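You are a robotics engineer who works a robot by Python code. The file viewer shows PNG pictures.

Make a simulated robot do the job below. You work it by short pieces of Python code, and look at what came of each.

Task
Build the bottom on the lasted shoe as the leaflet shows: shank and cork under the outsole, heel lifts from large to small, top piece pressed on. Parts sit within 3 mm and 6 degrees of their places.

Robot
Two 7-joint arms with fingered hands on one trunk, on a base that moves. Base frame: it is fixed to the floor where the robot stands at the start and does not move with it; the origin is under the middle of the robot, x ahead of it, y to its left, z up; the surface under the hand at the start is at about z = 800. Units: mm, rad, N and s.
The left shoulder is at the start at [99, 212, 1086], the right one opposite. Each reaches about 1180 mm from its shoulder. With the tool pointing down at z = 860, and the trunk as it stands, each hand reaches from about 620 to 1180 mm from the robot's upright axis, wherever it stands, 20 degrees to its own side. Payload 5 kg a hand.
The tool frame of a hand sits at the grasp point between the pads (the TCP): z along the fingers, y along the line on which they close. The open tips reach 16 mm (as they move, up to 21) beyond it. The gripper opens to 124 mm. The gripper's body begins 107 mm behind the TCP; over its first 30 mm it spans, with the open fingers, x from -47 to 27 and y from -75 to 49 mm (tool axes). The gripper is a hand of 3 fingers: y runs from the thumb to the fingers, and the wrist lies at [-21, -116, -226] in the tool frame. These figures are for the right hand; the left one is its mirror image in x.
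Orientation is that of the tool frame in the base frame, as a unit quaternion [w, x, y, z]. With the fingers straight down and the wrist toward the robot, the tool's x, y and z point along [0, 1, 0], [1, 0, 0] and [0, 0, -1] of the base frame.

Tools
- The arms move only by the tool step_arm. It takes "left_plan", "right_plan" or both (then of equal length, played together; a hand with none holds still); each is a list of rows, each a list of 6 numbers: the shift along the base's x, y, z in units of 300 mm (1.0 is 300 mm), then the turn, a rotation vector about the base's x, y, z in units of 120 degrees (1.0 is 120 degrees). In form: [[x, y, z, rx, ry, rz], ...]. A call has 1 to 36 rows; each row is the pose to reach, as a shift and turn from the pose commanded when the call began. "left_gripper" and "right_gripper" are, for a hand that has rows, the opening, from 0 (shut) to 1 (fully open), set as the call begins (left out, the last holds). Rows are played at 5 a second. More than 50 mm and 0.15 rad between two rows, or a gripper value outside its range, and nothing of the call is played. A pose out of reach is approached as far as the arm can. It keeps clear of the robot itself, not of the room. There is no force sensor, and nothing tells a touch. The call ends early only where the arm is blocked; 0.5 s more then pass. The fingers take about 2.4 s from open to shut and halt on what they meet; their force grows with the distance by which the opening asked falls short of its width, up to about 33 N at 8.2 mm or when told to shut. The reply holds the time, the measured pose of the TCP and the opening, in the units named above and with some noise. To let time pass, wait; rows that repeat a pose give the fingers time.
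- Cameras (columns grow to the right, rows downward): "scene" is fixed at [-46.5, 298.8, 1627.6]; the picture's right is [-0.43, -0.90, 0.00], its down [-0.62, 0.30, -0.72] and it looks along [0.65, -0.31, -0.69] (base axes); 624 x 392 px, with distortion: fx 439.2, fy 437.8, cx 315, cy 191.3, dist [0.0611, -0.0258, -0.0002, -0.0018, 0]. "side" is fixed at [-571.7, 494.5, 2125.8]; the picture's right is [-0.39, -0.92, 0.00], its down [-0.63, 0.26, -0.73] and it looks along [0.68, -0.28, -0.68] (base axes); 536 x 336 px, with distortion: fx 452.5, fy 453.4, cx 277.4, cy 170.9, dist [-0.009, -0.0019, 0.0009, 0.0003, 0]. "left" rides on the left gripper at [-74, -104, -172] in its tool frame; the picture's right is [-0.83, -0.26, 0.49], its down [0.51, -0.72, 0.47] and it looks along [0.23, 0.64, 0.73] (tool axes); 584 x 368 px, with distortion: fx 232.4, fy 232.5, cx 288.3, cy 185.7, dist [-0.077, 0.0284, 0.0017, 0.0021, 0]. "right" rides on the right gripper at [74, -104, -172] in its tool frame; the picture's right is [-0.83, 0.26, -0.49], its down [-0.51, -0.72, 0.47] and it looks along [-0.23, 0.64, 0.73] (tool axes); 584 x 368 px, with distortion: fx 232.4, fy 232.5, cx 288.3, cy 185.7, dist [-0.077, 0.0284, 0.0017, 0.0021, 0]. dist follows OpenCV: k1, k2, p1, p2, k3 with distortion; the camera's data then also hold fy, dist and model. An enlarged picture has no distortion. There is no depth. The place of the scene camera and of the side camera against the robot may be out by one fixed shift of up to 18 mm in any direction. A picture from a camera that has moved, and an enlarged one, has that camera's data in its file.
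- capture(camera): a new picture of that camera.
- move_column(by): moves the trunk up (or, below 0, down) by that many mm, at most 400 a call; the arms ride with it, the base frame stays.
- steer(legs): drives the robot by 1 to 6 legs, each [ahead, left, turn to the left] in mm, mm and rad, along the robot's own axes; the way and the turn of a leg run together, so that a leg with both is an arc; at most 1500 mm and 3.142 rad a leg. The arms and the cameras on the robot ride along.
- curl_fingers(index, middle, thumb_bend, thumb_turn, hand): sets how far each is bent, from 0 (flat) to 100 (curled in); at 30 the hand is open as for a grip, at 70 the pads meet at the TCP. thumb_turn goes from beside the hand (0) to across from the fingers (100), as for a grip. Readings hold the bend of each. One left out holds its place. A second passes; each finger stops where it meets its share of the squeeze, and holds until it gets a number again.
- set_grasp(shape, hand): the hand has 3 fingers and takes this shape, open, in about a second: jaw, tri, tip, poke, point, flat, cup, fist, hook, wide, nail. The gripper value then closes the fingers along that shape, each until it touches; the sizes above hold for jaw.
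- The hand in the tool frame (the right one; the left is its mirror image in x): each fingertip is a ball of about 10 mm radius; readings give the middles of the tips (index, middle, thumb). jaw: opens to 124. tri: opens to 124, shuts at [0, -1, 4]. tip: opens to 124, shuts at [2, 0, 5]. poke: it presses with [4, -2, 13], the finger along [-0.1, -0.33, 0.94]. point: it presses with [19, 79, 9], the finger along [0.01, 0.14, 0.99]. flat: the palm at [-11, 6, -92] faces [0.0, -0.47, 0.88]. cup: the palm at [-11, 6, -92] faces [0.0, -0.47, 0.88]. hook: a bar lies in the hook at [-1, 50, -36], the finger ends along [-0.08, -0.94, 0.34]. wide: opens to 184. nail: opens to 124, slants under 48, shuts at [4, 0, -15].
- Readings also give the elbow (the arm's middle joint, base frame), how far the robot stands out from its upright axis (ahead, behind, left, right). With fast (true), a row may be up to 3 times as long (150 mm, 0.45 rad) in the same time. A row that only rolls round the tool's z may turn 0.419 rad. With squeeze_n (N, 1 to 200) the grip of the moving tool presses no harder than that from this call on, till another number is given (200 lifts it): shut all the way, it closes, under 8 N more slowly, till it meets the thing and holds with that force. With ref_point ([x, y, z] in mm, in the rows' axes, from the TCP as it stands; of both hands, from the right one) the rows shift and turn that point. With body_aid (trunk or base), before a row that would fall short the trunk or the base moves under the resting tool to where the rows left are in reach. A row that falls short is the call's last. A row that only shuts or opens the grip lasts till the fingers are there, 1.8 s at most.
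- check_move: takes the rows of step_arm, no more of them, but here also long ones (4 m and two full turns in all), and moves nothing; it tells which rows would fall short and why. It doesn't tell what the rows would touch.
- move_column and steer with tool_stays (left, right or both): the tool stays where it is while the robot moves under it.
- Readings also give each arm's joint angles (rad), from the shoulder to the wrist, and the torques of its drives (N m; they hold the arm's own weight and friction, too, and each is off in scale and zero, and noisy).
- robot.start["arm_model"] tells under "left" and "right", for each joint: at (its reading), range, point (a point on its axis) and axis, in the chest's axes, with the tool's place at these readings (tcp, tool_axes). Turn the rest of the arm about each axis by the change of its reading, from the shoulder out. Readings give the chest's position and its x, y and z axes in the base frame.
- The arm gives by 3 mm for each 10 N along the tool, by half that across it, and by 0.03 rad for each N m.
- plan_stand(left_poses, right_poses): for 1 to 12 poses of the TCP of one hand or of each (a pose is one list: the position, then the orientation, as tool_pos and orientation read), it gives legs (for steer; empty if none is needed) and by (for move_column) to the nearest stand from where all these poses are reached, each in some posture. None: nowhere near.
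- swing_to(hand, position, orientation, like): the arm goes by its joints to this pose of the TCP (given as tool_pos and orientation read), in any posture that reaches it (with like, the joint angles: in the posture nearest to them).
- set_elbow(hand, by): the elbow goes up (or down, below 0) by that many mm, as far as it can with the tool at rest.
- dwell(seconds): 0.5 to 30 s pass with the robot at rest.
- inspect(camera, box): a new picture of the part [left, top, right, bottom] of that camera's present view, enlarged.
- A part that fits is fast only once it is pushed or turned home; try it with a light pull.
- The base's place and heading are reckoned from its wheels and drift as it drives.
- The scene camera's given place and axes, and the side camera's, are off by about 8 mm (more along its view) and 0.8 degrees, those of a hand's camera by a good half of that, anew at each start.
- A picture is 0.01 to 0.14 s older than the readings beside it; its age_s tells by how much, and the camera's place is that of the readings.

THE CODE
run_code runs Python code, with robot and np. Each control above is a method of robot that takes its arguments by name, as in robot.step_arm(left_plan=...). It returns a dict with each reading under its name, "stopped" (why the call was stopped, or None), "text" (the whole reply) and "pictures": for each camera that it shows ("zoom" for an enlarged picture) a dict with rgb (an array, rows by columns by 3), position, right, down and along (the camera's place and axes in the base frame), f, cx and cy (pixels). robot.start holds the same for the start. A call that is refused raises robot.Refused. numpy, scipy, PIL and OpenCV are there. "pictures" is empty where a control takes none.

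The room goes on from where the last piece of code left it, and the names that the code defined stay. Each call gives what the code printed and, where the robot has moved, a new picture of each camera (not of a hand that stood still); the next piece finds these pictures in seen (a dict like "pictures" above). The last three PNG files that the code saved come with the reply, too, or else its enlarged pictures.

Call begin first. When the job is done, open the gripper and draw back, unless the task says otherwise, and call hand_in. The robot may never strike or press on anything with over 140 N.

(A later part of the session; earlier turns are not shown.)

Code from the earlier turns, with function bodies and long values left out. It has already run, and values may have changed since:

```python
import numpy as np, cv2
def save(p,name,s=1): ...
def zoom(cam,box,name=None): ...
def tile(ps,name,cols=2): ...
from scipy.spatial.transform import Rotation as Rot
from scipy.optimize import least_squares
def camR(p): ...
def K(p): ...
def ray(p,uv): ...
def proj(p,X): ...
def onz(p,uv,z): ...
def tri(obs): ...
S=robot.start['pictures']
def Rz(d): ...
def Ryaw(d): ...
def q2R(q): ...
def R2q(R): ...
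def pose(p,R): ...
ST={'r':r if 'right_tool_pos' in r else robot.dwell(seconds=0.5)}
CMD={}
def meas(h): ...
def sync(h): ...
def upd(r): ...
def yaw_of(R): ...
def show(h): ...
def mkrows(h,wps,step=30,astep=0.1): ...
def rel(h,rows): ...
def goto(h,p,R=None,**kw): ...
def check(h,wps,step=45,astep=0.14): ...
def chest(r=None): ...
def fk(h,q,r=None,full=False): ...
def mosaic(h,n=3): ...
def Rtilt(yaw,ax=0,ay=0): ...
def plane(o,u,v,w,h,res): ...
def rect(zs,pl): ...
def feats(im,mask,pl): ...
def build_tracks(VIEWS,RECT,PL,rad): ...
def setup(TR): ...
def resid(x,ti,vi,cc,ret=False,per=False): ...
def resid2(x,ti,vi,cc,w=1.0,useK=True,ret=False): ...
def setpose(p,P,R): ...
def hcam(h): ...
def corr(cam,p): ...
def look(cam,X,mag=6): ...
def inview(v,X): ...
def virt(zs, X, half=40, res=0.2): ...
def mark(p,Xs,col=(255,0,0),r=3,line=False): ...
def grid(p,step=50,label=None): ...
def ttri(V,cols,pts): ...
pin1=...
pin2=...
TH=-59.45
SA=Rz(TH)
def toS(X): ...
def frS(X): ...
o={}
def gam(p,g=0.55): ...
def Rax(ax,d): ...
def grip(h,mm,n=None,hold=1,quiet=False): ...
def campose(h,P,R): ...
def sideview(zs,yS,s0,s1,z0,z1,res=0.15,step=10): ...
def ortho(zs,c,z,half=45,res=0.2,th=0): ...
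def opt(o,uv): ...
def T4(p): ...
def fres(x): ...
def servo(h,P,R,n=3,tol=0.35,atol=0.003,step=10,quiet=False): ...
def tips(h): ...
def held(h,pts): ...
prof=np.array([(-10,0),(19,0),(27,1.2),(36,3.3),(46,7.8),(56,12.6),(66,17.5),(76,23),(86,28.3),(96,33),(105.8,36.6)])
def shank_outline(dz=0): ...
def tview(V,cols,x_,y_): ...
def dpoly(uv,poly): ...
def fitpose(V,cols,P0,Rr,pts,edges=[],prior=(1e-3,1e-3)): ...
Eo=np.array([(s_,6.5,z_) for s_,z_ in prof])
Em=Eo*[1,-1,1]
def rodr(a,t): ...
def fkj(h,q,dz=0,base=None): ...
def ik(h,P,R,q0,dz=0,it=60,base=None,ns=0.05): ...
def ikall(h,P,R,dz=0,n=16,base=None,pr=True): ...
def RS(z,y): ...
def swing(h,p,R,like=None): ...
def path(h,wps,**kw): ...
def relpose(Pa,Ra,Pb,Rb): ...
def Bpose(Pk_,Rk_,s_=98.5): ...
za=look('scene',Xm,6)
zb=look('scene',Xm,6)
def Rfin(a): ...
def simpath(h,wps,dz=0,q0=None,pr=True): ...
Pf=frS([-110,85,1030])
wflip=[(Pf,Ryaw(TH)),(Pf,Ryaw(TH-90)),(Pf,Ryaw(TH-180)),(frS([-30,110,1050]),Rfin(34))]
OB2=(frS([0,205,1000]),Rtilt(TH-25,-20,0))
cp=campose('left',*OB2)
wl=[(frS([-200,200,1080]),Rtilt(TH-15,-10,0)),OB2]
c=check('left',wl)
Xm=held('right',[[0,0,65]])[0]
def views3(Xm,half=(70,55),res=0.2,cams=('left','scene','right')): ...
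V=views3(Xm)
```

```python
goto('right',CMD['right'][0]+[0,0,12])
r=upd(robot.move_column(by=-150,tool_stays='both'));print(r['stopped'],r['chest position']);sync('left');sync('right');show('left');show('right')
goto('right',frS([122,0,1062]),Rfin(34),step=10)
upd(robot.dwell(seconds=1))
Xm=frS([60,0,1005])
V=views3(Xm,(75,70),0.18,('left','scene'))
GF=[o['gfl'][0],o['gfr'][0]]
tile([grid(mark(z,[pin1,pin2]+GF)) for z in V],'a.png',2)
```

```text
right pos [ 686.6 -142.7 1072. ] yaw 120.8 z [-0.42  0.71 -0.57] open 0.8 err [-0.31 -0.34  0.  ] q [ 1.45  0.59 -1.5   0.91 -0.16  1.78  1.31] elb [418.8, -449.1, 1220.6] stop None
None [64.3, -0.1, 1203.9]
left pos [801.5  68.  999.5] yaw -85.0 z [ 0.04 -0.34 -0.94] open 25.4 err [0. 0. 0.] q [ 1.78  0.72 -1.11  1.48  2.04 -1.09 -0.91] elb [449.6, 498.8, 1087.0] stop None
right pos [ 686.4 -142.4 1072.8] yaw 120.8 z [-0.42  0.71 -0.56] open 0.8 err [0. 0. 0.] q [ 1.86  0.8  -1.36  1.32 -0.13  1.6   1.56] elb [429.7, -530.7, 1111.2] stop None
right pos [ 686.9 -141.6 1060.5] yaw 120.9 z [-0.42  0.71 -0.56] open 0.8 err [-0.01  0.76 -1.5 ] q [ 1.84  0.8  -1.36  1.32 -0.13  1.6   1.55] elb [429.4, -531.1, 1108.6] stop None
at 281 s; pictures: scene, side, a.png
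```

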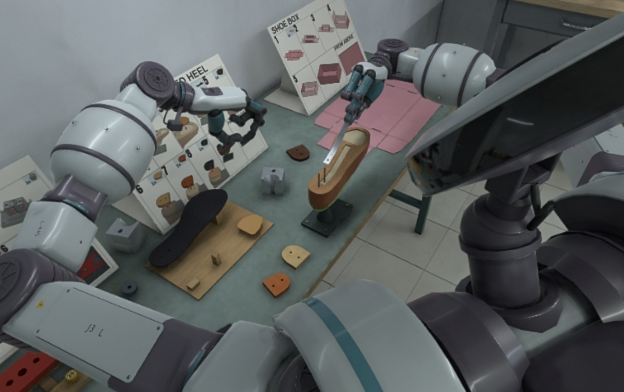

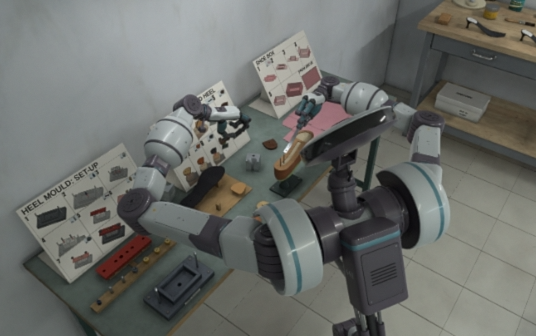

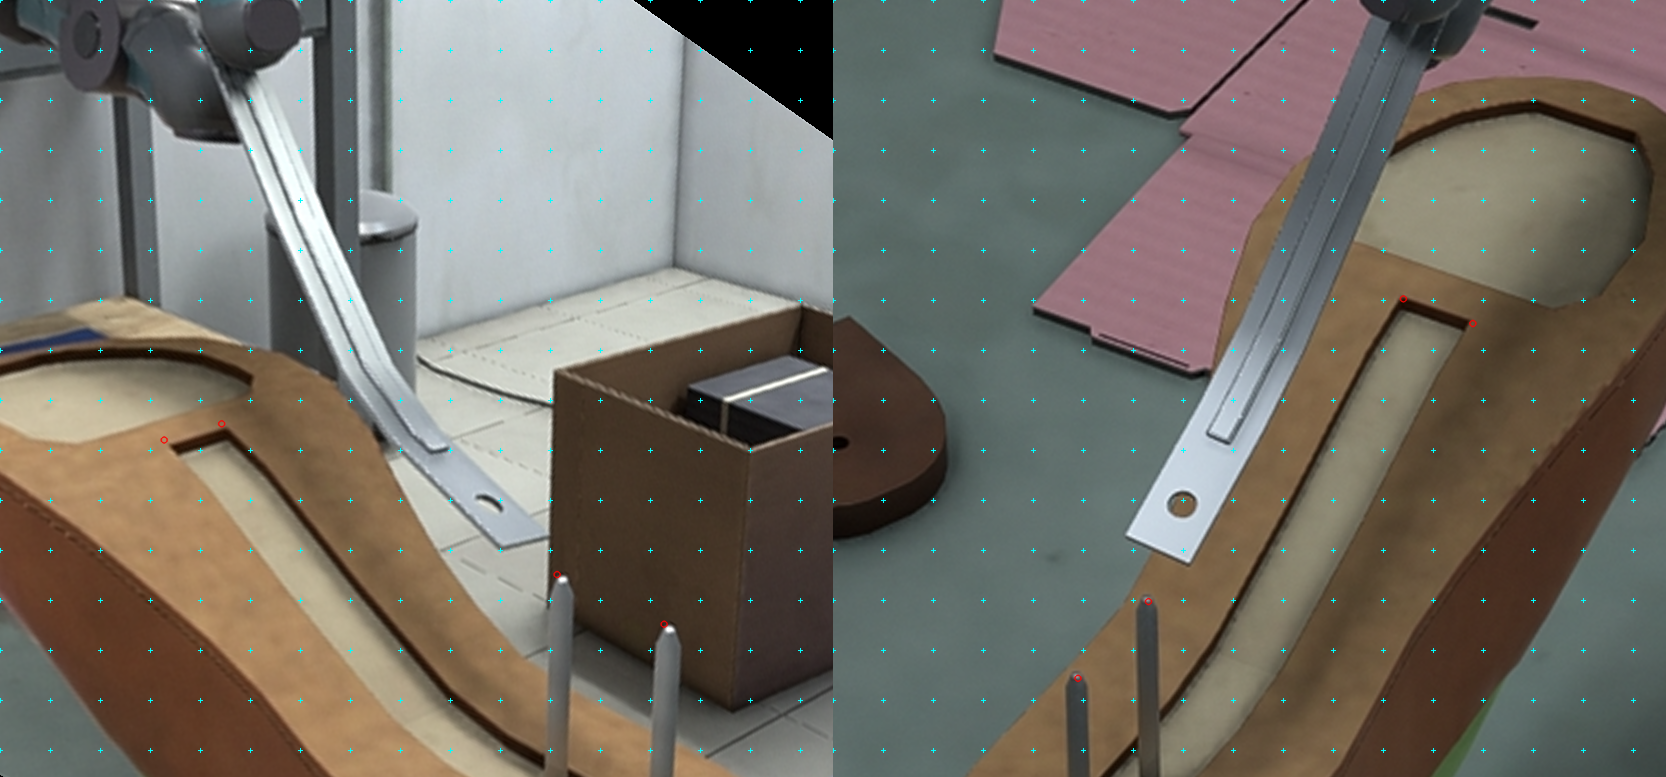

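```python
from scipy.ndimage import map_coordinates, gaussian_filter
def regshift(v,pairs,off=(0,0)):
    d=np.mean([np.array(uv)-off-proj(v,X_)[0] for X_,uv in pairs],0);q=dict(v);q['cx']=v['cx']+d[0];q['cy']=v['cy']+d[1];print('reg shift px',d);return q
def edgepts(v,poly3,rng_=6,n=None,thr=4):
    g=gaussian_filter(v['rgb'].astype(float),(0.8,0.8,0));uv=proj(v,poly3);out=[];H,W=g.shape[:2]
    for a,b in zip(uv[:-1],uv[1:]):
        L=np.linalg.norm(b-a)
        if L<1e-6: continue
        t=(b-a)/L;nn=np.array([-t[1],t[0]])
        for f_ in (np.arange(max(1,int(L/14)))+0.5)/max(1,int(L/14)):
            c=a+(b-a)*f_
            if not(rng_+3<c[0]<W-rng_-3 and rng_+3<c[1]<H-rng_-3): continue
            ds=np.arange(-rng_,rng_+0.01,0.25);pr_=0
            for k in (-2,0,2):
                q=c+k*t+ds[:,None]*nn;pr_=pr_+np.stack([map_coordinates(g[...,ch],[q[:,1],q[:,0]],order=1) for ch in range(3)],1)/3
            gr_=np.linalg.norm(np.gradient(pr_,0.25,axis=0),axis=1);k=gr_.argmax()
            if gr_[k]>thr and 1<k<len(ds)-2: out.append(c+ds[k]*nn)
    return out
def refine(V,P,R,polys,pts=[],cols=2,its=(6,4,3),prior=(1e-3,1e-3),wp_=2.0):
    for rg in its:
        E=[(v,pl_,uv) for vi_,v in enumerate(V) for pl_ in (polys[vi_] if isinstance(polys,dict) else polys) for uv in edgepts(v,P+pl_@R.T,rg)]
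        def f(x):
            P_=P+x[:3];R_=Rot.from_rotvec(x[3:]/100).as_matrix()@R;cache={};r=[]
            for v,pl_,uv in E:
                k=(id(v),id(pl_))
                if k not in cache: cache[k]=proj(v,P_+pl_@R_.T)
                r.append(dpoly(uv,cache[k]))
            for m,(a,b) in pts:
                p,uv=tview(V,cols,a,b);r+=list(wp_*(proj(p,P_+R_@np.array(m,float))[0]-uv))
            return np.r_[r,x[:3]*prior[0],x[3:]*prior[1]]
        s=least_squares(f,np.zeros(6),loss='soft_l1',f_scale=1.0);P=P+s.x[:3];R=Rot.from_rotvec(s.x[3:]/100).as_matrix()@R
    print('edges',len(E),'med res %.2f'%np.median(np.abs(s.fun[:len(E)])),'pts',np.round(s.fun[len(E):-6]/wp_,1))
    return P,R
def report(P,R,name=''):
    e=Rot.from_matrix(SA.T@R).as_euler('ZYX',degrees=True);print(name,'S pos',toS(P),'yaw %.2f pitch(toe up) %.2f roll %.2f'%(e[0],-e[1],e[2]))
V[0]=regshift(V[0],[(pin2,(562,579)),(pin1,(669,629)),(GF[0],(169,445)),(GF[1],(228,429))])
pts=[((-10,6.5,1.2),(502,547)),((-10,-6.5,1.2),(551,537)),((0,0,1.2),(488,503)),((-10,6.5,1.2),(1127,534)),((-10,-6.5,1.2),(1189,563)),((0,0,1.2),(1182,503))]
Et,Emt=Eo+[0,0,1.2],Em+[0,0,1.2]
P_,R_=fitpose(V,2,frS([24,0,1000]),SA@Rot.from_euler('y',-14,degrees=True).as_matrix(),pts,[(Et,(1369,20)),(Et,(1290,205)),(Emt,(1430,50)),(Emt,(1352,243)),(Emt,(278,120)),(Et,(300,280))])
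P_,R_=refine(V,P_,R_,{0:[Et[:-2]-[0,0,0.6],Emt[:-2]],1:[Et[:-2],Emt[:-2]-[0,0,0.6]]},pts)
report(P_,R_);print('toe end',toS(P_+R_@[105.8,0,36.6]),'tips',toS(tips('right')))
tile([grid(mark(z,P_+shank_outline(1.2)@R_.T,line=True)) for z in V],'a.png',2)
```

```text
reg shift px [5.73 5.36]
fit res [-0.6 -2.1 -1.9 -3.8 -0.6  0.2 -2.1  2.3  0.8  1.9  0.4  2.6  0.7 -0.5 -1.4  1.6 -1.5  1.8]
edges 129 med res 0.78 pts [ 0.2 -4.5 -1.8 -4.8  0.2 -2.1 -2.8  0.7  0.2  1.  -0.1  1. ]
 S pos [ 40.46   2.7  990.27] yaw 1.44 pitch(toe up) 22.40 roll 11.80
toe end [ 124.79   -2.66 1063.71] tips [[ 112.74   -3.76 1064.  ]
 [ 182.31   12.79 1097.39]
 [ 123.1    -0.1  1051.95]]
at 281 s; pictures: a.png
```

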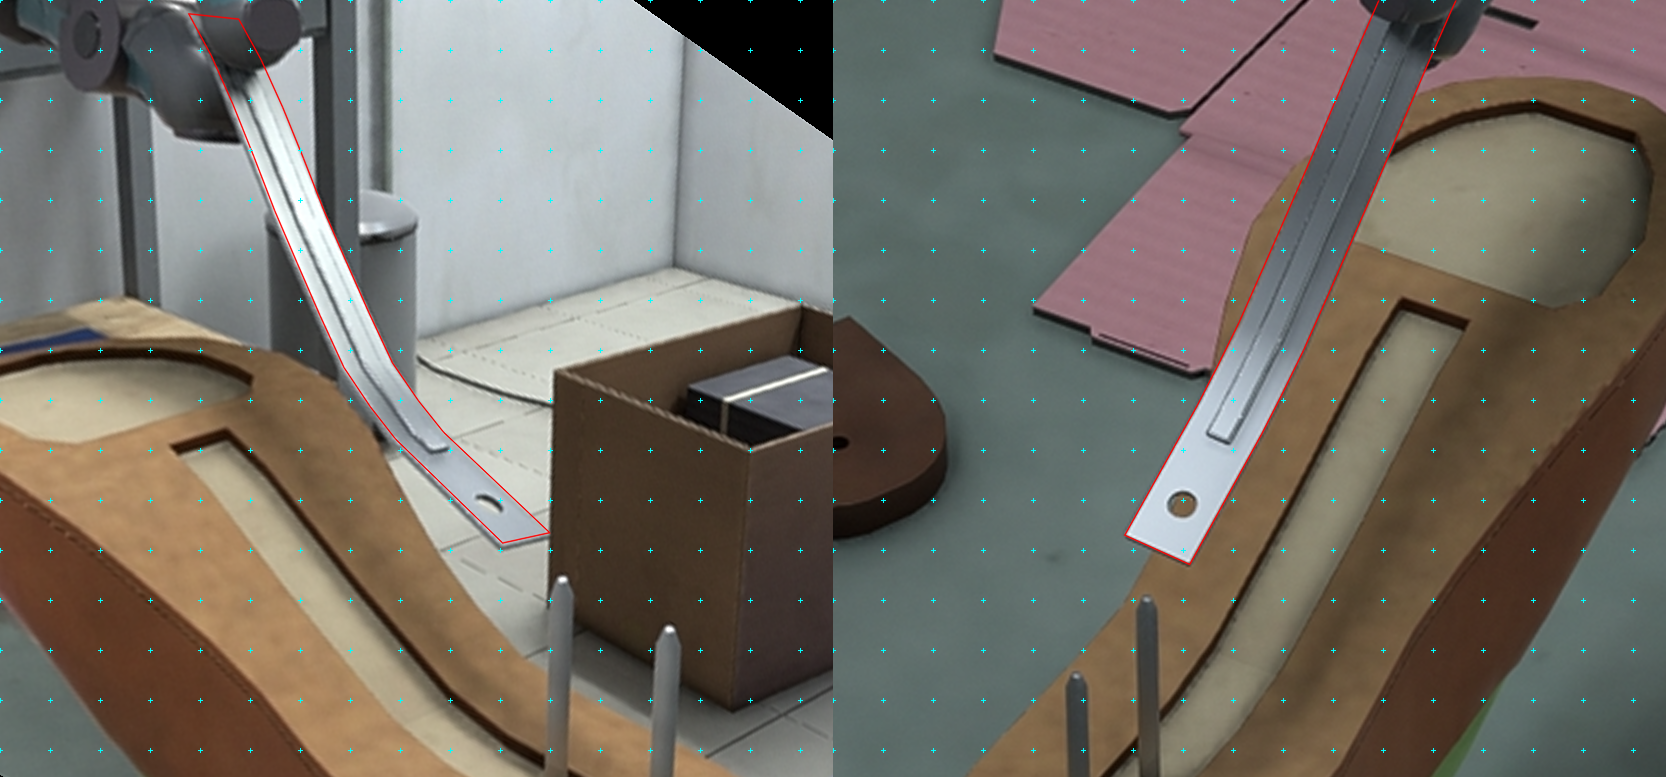

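```python
skB=relpose(*CMD['right'],P_,R_)
def handfor(rel_,P,R): 
    Rh=R@rel_[1].T;return P-Rh@rel_[0],Rh
def Rpart(yaw=0,pitch=0,roll=0): return SA@Rot.from_euler('ZYX',[yaw,-pitch,roll],degrees=True).as_matrix()
Pk4,Rk4=frS([-180,120,980]),Rpart(0,18,0)
PB2,RB2=handfor(skB,Pk4,Rk4);print(toS(PB2))
def Apose(Pk_,Rk_,s_=48,zt=-8.0):
    a_=np.radians(25.3);u_=Rk_@np.array([np.cos(a_),0,np.sin(a_)]);n_=Rk_@np.array([-np.sin(a_),0,np.cos(a_)])
    R=np.c_[u_,np.cross(-n_,u_),-n_]
    return Pk_+Rk_@np.array([s_,0,np.interp(s_,prof[:,0],prof[:,1])])-R@np.array([-4.3,-1.2,zt]),R
PA2,RA2=Apose(Pk4,Rk4)
PAf,RAf=Apose(frS([24,0,942]),Rpart())
wl=[(frS([-300,220,1080]),Rtilt(TH-50,-5,15)),(PA2-90*RA2[:,2],RA2)]
simpath('left',wl+[(PA2,RA2),(PAf+[0,0,80],RAf),(PAf,RAf)])
wr=[(CMD['right'][0]+[0,0,25],CMD['right'][1]),(frS([20,100,1085]),RB2),(PB2,RB2)]
simpath('right',wr)
c=check('left',wl)
if 'every row' in c['text']:
    path('left',wl)
    c=check('right',wr)
    if 'every row' in c['text']: path('right',wr,step=15)
upd(robot.dwell(seconds=1))
Xm=Pk4+Rk4@np.array([45,0,8])
V=views3(Xm,(65,60),0.18,('left','scene','right'))
tile([grid(mark(z,Pk4+shank_outline(1.2)@Rk4.T,line=True)) for z in V],'a.png',2)
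```

```text
[ -93.36  122.56 1045.49]
   [ 1.71  1.14 -0.84  1.72  2.14 -1.57 -1.38] margin 0.44 err 0.000 elbS [-747.   59. 1131.] wrS [-413.  301. 1293.]
   [ 1.53  1.   -0.7   1.88  2.22 -1.52 -1.99] margin 0.47 err 0.000 elbS [-700.   71. 1066.] wrS [-329.  235. 1245.]
   [ 1.48  0.88 -0.75  1.83  2.09 -1.47 -2.01] margin 0.50 err 0.000 elbS [-652.   77. 1024.] wrS [-268.  235. 1179.]
   [ 1.83  0.43 -1.11  1.67  1.95 -1.45 -1.54] margin 0.54 err 0.000 elbS [-415.  121. 1090.] wrS [   2.  115. 1238.]
   [ 1.75  0.45 -1.17  1.67  1.89 -1.38 -1.62] margin 0.59 err 0.000 elbS [-428.  113. 1054.] wrS [   2.  115. 1158.]
   [ 1.87  0.81 -1.35  1.33 -0.11  1.59  1.58] margin 0.41 err 0.000 elbS [ 328. -419. 1119.] wrS [ 374.   21. 1117.]
   [ 1.87  0.63 -1.39  1.3  -0.07  1.34  1.73] margin 0.48 err 0.000 elbS [ 294. -342. 1105.] wrS [ 274.  101. 1094.]
   [ 1.81  0.53 -1.4   1.4  -0.11  1.15  1.69] margin 0.72 err 0.000 elbS [ 266. -307. 1075.] wrS [ 161.  123. 1055.]
every row is in reach
left fingertips at the last pose, as now bent (base frame): [[604.0, 184.0, 1074.0], [619.0, 213.0, 1117.0], [643.0, 209.0, 1077.0]]
left pos [ 630.6  183.9 1067. ] yaw -149.3 z [ 0.34 -0.59 -0.73] open 25.4 err [ 0.05 -2.95  1.21] q [ 1.65  1.05 -0.87  1.88  2.29 -1.45 -2.04] elb [325.5, 615.5, 1097.9] stop None
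every row is in reach
right fingertips at the last pose, as now bent (base frame): [[677.0, 112.0, 1049.0], [728.0, 58.0, 1074.0], [683.0, 103.0, 1035.0]]
right pos [ 684.   105.8 1044.4] yaw 97.2 z [-0.46  0.74 -0.49] open 1.7 err [ 1.01  0.4  -1.09] q [ 1.83  0.52 -1.42  1.39 -0.09  1.16  1.68] elb [497.9, -420.9, 1076.0] stop None
at 292 s; pictures: scene, right, left, side, a.png
```

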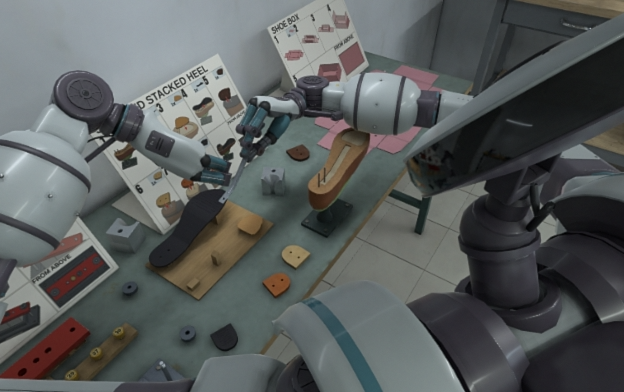

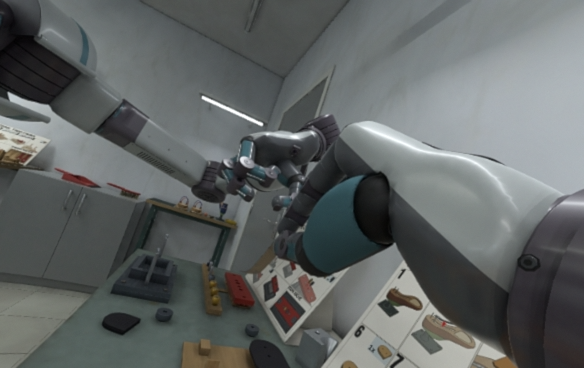

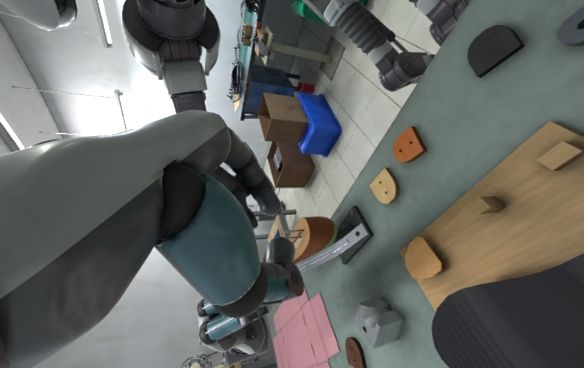

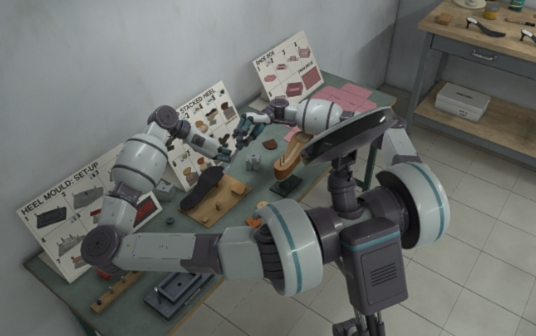

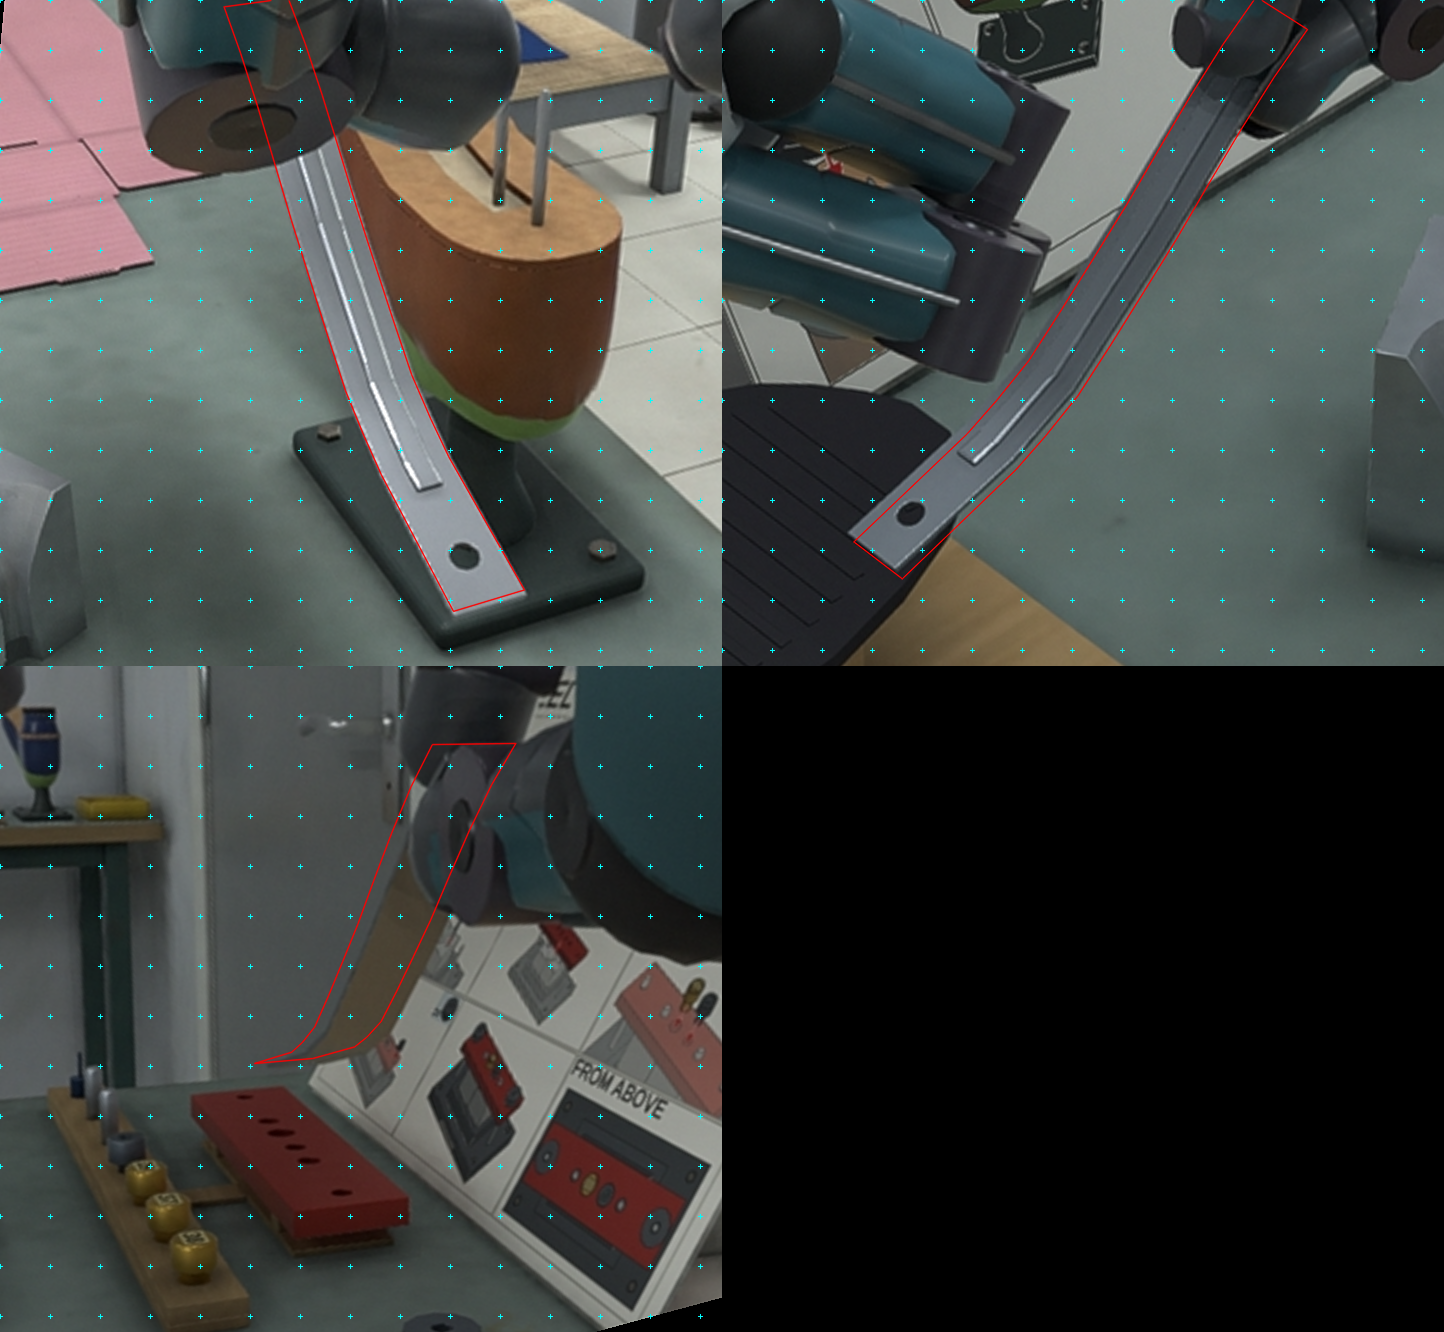

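```python
Pk4b=Pk4+SA@[0.5,1.3,0.3]
PA2,RA2=Apose(Pk4b,Rk4)
path('left',[(PA2-25*RA2[:,2],RA2)],step=12);goto('left',PA2,RA2,step=5,hold=1)
upd(robot.dwell(seconds=1))
Xm=Pk4b+Rk4@np.array([42,0,7])
V=views3(Xm,(45,42),0.125,('left','scene','right'))
tile([grid(mark(mark(z,Pk4b+shank_outline(1.2)@Rk4.T,line=True),tips('left')[[0,2]],r=80,col=(0,255,0))) for z in V],'a.png',2)
```

```text
left pos [ 653.   146.5 1018.8] yaw -149.3 z [ 0.34 -0.59 -0.73] open 25.4 err [-1.58 -2.19  0.01] q [ 1.62  0.97 -0.92  1.84  2.21 -1.4  -2.05] elb [351.8, 589.1, 1074.5] stop None
left pos [ 663.4  132.  1000.8] yaw -149.3 z [ 0.34 -0.59 -0.73] open 25.4 err [ 0.1  -1.93  0.21] q [ 1.61  0.93 -0.93  1.82  2.17 -1.39 -2.06] elb [361.9, 581.6, 1063.7] stop None
at 297 s; pictures: scene, left, side, a.png
```

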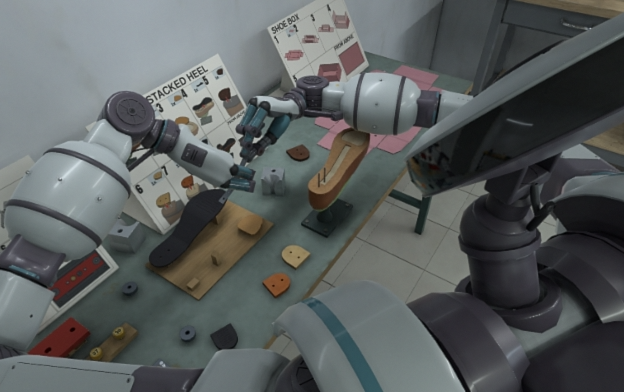

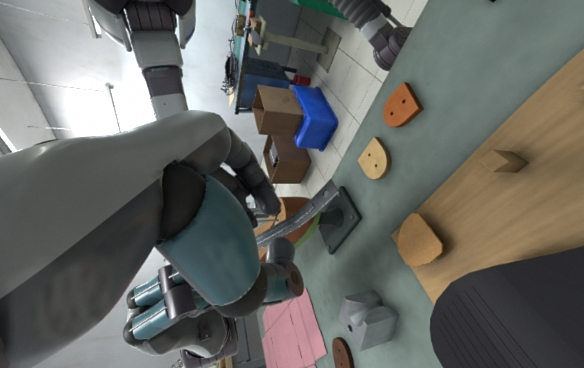

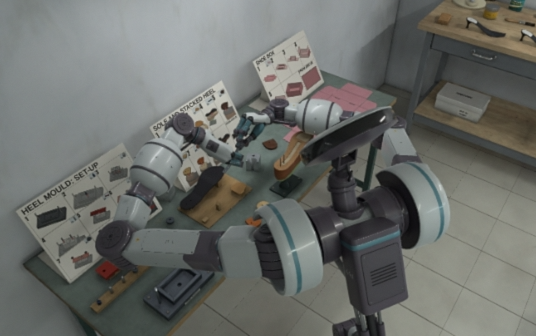

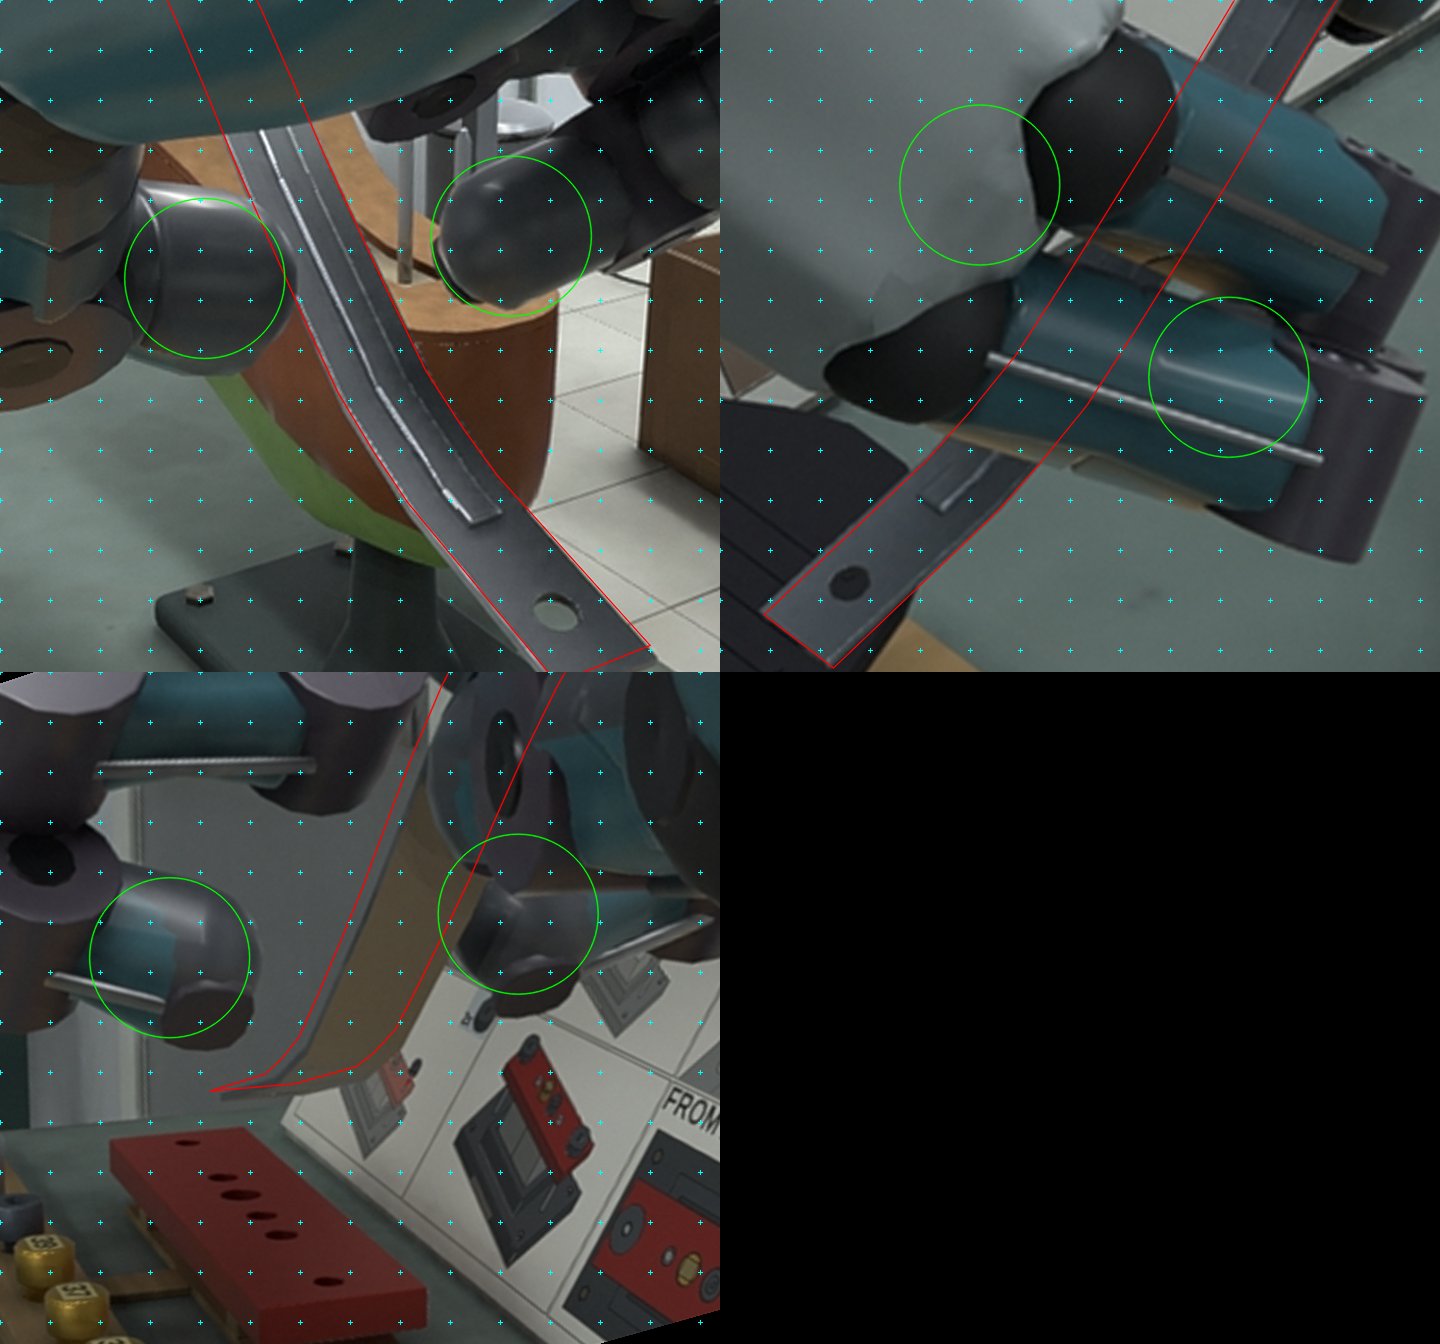

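```python
goto('left',CMD['left'][0]-1.2*RA2[:,2],hold=2)
print('underside in left tool frame',(Pk4b+Rk4@[48,0,8.76]-meas('left')[0])@meas('left')[1])
grip('left',0,n=5); upd(robot.dwell(seconds=1)); print(ST['r']['left_opening'],ST['r']['left_fingertips'],ST['r']['right_opening'])
V=views3(Xm,(45,42),0.125,('left','right'))
tile([grid(mark(z,Pk4b+shank_outline(1.2)@Rk4.T,line=True)) for z in V],'a.png',2)
```

```text
left pos [ 663.3  132.3 1001.1] yaw -149.3 z [ 0.34 -0.59 -0.73] open 25.4 err [ 0.42 -2.33 -0.36] q [ 1.61  0.94 -0.93  1.82  2.17 -1.39 -2.06] elb [359.2, 579.7, 1064.5] stop None
underside in left tool frame [-5.71 -2.05 -8.56]
opening 2.5 tips [[-6.6, 9.0, -14.5], [12.7, -5.5, -63.3], [-2.9, -16.6, -16.5]] bend [75.0, 96.0, 50.0, 100.0] None
2.2 [[-6.6, 9.0, -14.5], [12.8, -4.5, -68.7], [-2.9, -14.7, -15.7]] 1.8
at 300 s; pictures: scene, left, side, a.png
```

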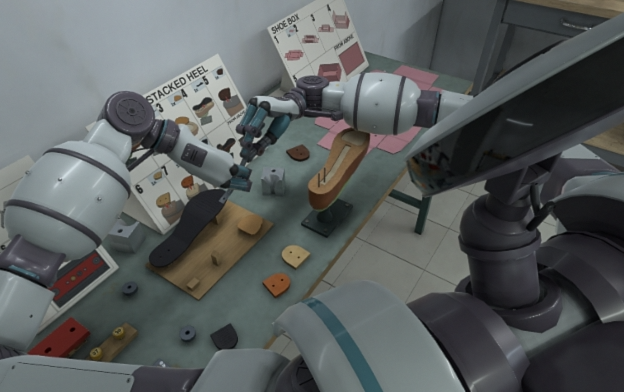

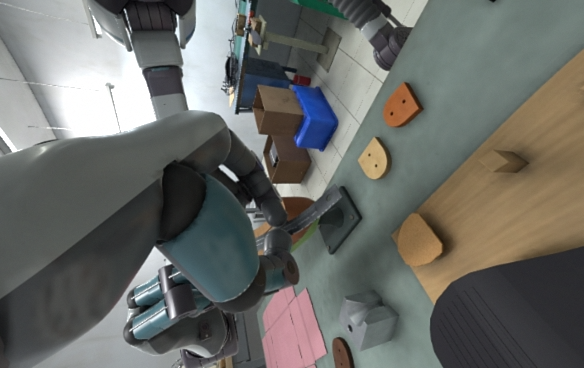

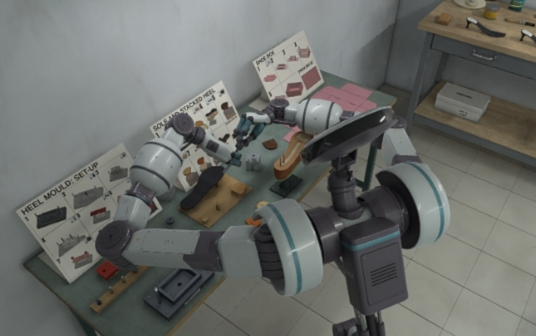

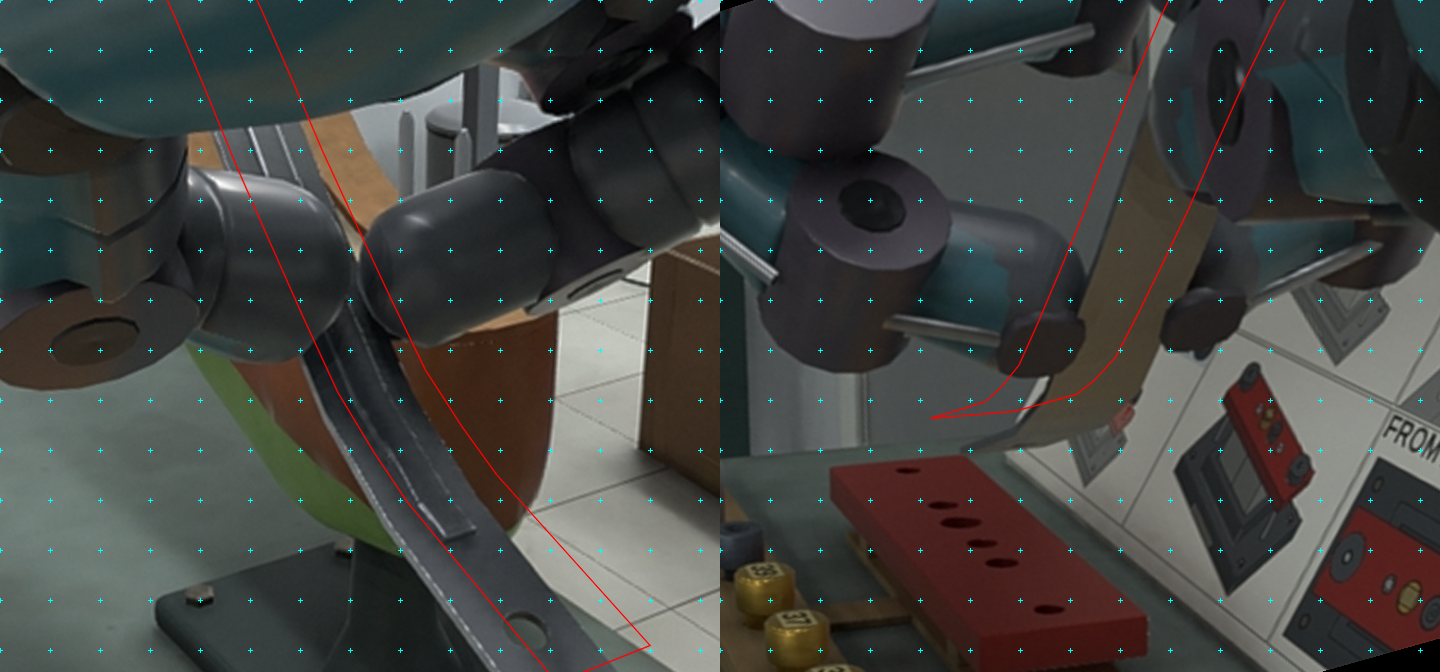

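```python
grip('right',6,n=200);grip('right',22); upd(robot.dwell(seconds=1));print(ST['r']['left_opening'],ST['r']['left_fingertips'])
Vr=views3(Xm,(45,42),0.125,('left','right'))
c0,Rc=CMD['right']
goto('right',c0-45*Rc[:,2],Rc,step=10)
upd(robot.dwell(seconds=1));print(ST['r']['left_opening'],ST['r']['left_fingertips'])
V=views3(Pk4b+Rk4@[50,0,12],(65,60),0.18,('left','scene','right'))
tile([grid(mark(z,Pk4b+shank_outline(1.2)@Rk4.T,line=True)) for z in V],'a.png',2)
```

```text
opening 3.9 tips [[3.6, 10.9, 5.0], [-12.4, -3.9, -71.0], [-0.1, -11.2, 2.4]] bend [69.0, 100.0, 69.0, 100.0] None
opening 23.9 tips [[1.1, 20.7, 4.8], [-12.7, -4.4, -57.8], [-0.1, -20.1, 3.8]] bend [62.0, 93.0, 63.0, 100.0] None
2.1 [[-6.6, 9.0, -14.5], [12.8, -4.5, -68.7], [-2.9, -14.7, -15.7]]
right pos [ 704.9   72.3 1065.8] yaw 97.2 z [-0.46  0.74 -0.49] open 24.1 err [ 1.23  0.12 -1.91] q [ 1.85  0.55 -1.41  1.34 -0.08  1.22  1.7 ] elb [495.8, -427.9, 1093.1] stop None
2.1 [[-6.6, 9.0, -14.5], [12.8, -4.5, -68.7], [-2.9, -14.7, -15.7]]
at 305 s; pictures: scene, right, side, a.png
```

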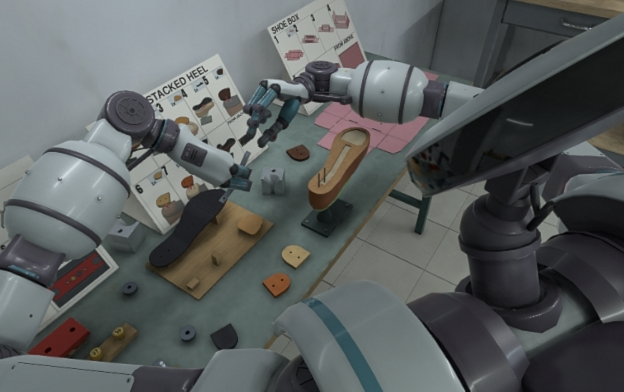

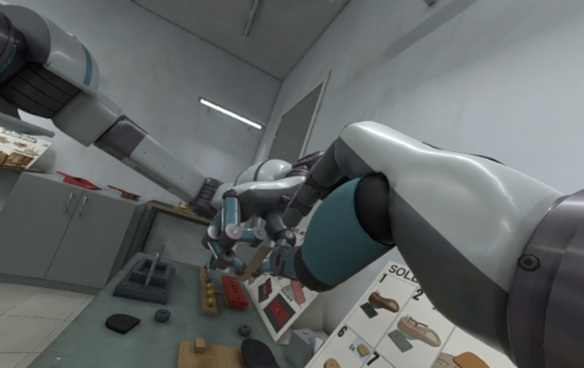

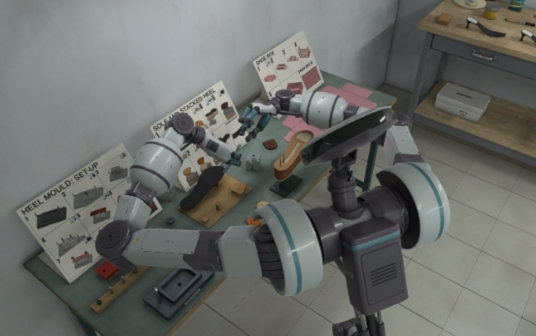

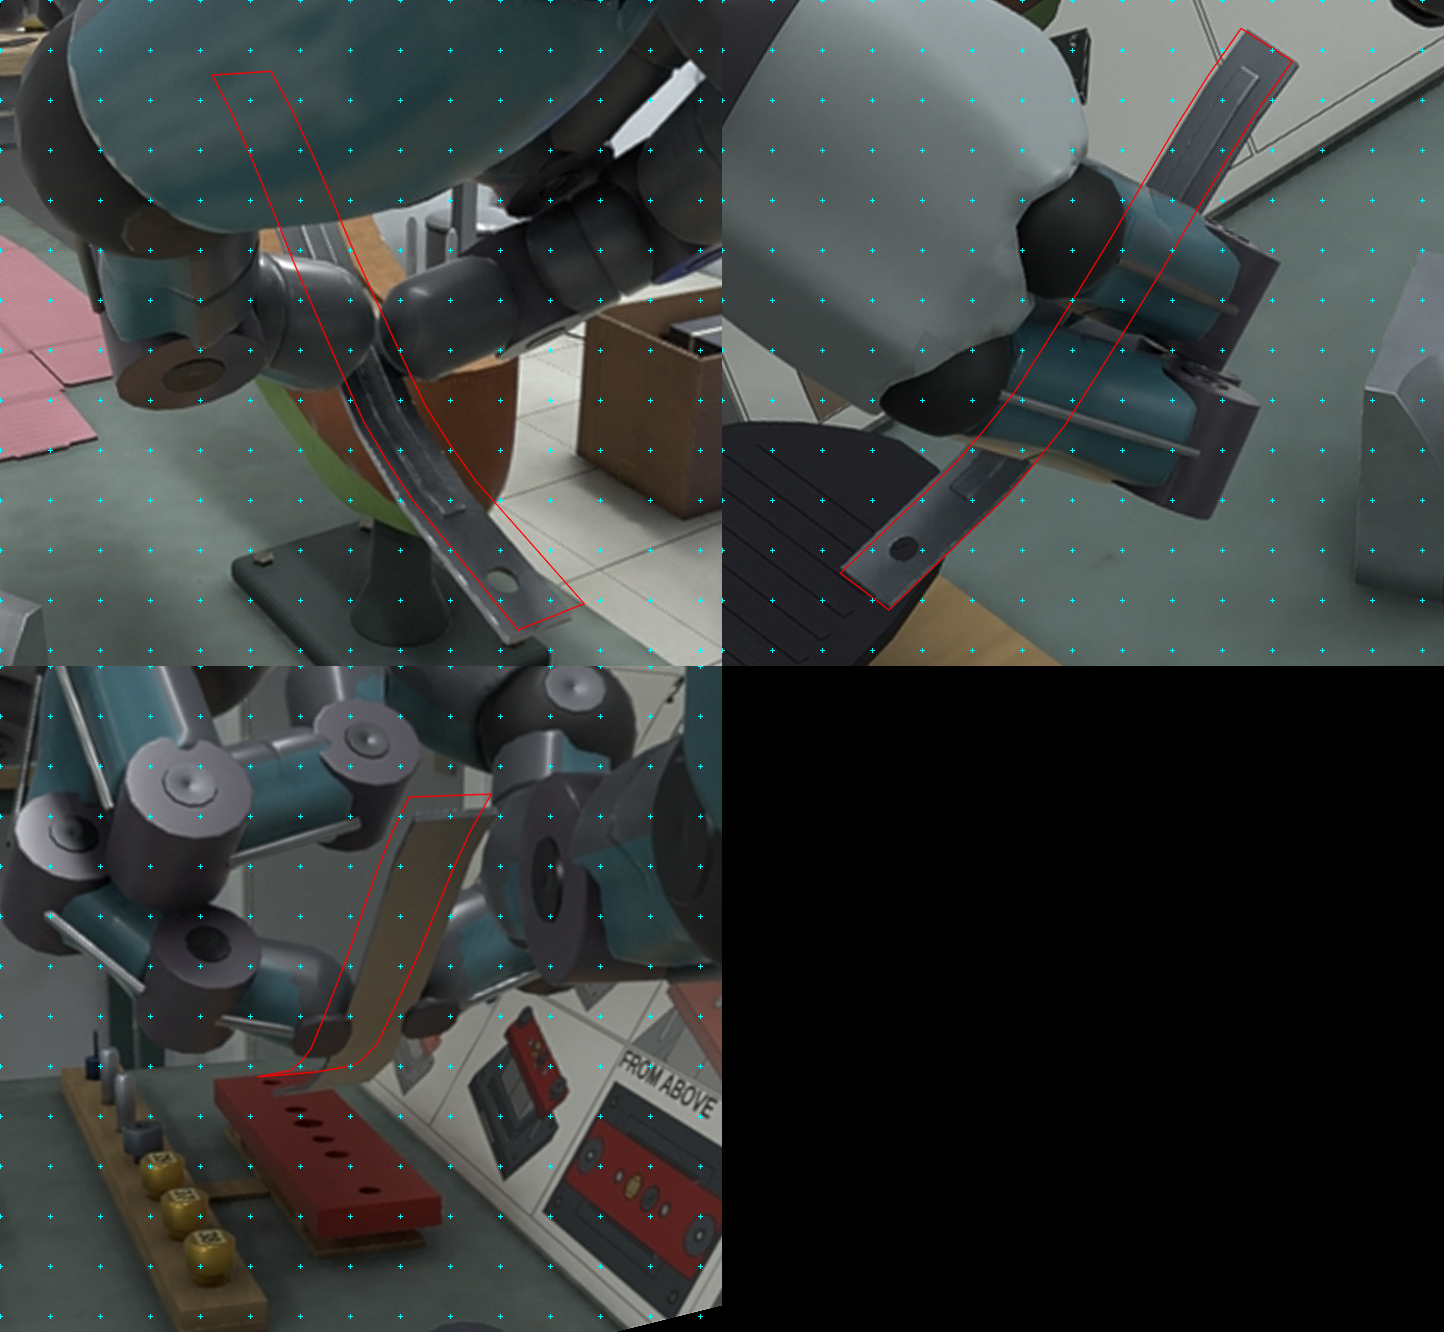

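```python
pts=[((-10,6.5,1.2),(503,638)),((-10,-6.5,1.2),(569,614)),((0,0,1.2),(501,579)),((-10,6.5,1.2),(840,570)),((-10,-6.5,1.2),(891,604)),((0,0,1.2),(903,548)),((105.8,6.5,37.8),(1247,29)),((105.8,-6.5,37.8),(1297,63)),((105.8,-6.5,37.8),(411,812)),((105.8,6.5,37.8),(492,807))]
P_,R_=fitpose(V,2,Pk4b,Rk4,pts);report(P_,R_)
skA=relpose(*meas('left'),P_,R_);print((skA[0]+skA[1]@[48,0,8.76]))
OR1=(frS([260,95,1000]),Rtilt(100,-8,0))
cp=campose('right',*OR1);print(toS(cp['position']),proj(cp,[pin1,pin2,frS([130,0,975]),frS([24,0,935]),frS([130,0,1030])]))
wr=[(frS([150,110,1090]),Rtilt(100,-35,0)),OR1]
simpath('right',wr)
c=check('right',wr)
if 'every row' in c['text']: path('right',wr)
Pt,Rt_=handfor(skA,frS([24,0,996]),Rpart(0,0,0))
wl=[(frS([-60,80,1030]),Rt_),(Pt+[0,0,15],Rt_),(Pt,Rt_)]
c=check('left',wl)
if 'every row' in c['text']: path('left',wl,step=10,astep=0.06)
upd(robot.dwell(seconds=1));print(ST['r']['left_opening'])
def partpose(h,rel_): 
    P,R=meas(h);return P+R@rel_[0],R@rel_[1]
P_,R_=partpose('left',skA);report(P_,R_)
V=views3(frS([60,0,995]),(70,60),0.16,('left','scene','right'))
tile([grid(mark(mark(z,P_+shank_outline(1.2)@R_.T,line=True),[pin1,pin2]+GF)) for z in V],'a.png',2)
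```

```text
fit res [-0.6 -1.6 -0.4 -2.4 -3.4 -2.1 -0.2 -0.  -2.9  3.9  0.4  3.5 -0.3  2.6  0.8  2.4  0.6 -1.1  1.8 -1.5]
 S pos [-178.12  122.91  978.74] yaw -0.44 pitch(toe up) 17.87 roll 1.51
[-6.63 -2.34 -4.42]
[ 354.39  -19.7  1160.74] [[210.32  71.65]
 [208.46  79.4 ]
 [196.29 128.78]
 [198.95 104.59]
 [211.77  89.6 ]]
   [ 2.06  0.76 -1.46  1.27 -0.4   1.27  1.74] margin 0.74 err 0.000 elbS [ 323. -389. 1181.] wrS [ 367.   51. 1208.]
   [ 2.14  0.72 -1.6   1.13 -0.78  1.41  1.74] margin 0.60 err 0.000 elbS [ 316. -370. 1204.] wrS [ 404.   64. 1207.]
every row is in reach
right fingertips at the last pose, as now bent (base frame): [[834.0, -192.0, 997.0], [855.0, -223.0, 1054.0], [843.0, -233.0, 993.0]]
right pos [ 839.4 -211.7 1000.5] yaw 100.0 z [-0.03  0.14 -0.99] open 24.1 err [0.53 1.22 0.5 ] q [ 2.15  0.7  -1.66  1.12 -0.74  1.39  1.72] elb [466.6, -495.9, 1216.3] stop None
every row is in reach
left fingertips at the last pose, as now bent (base frame): [[650.0, -103.0, 1014.0], [660.0, -91.0, 1072.0], [672.0, -93.0, 1017.0]]
left pos [ 664.4 -109.6 1003.8] yaw -148.3 z [ 0.2  -0.38 -0.91] open 1.2 err [ 0.84 -2.33  0.17] q [ 1.82  0.44 -1.16  1.65  1.97 -1.4  -1.57] elb [512.5, 386.1, 1091.0] stop None
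1.2
 S pos [ 26.33  -0.83 996.54] yaw 0.43 pitch(toe up) 0.03 roll -0.03
at 315 s; pictures: scene, right, left, side, a.png
```

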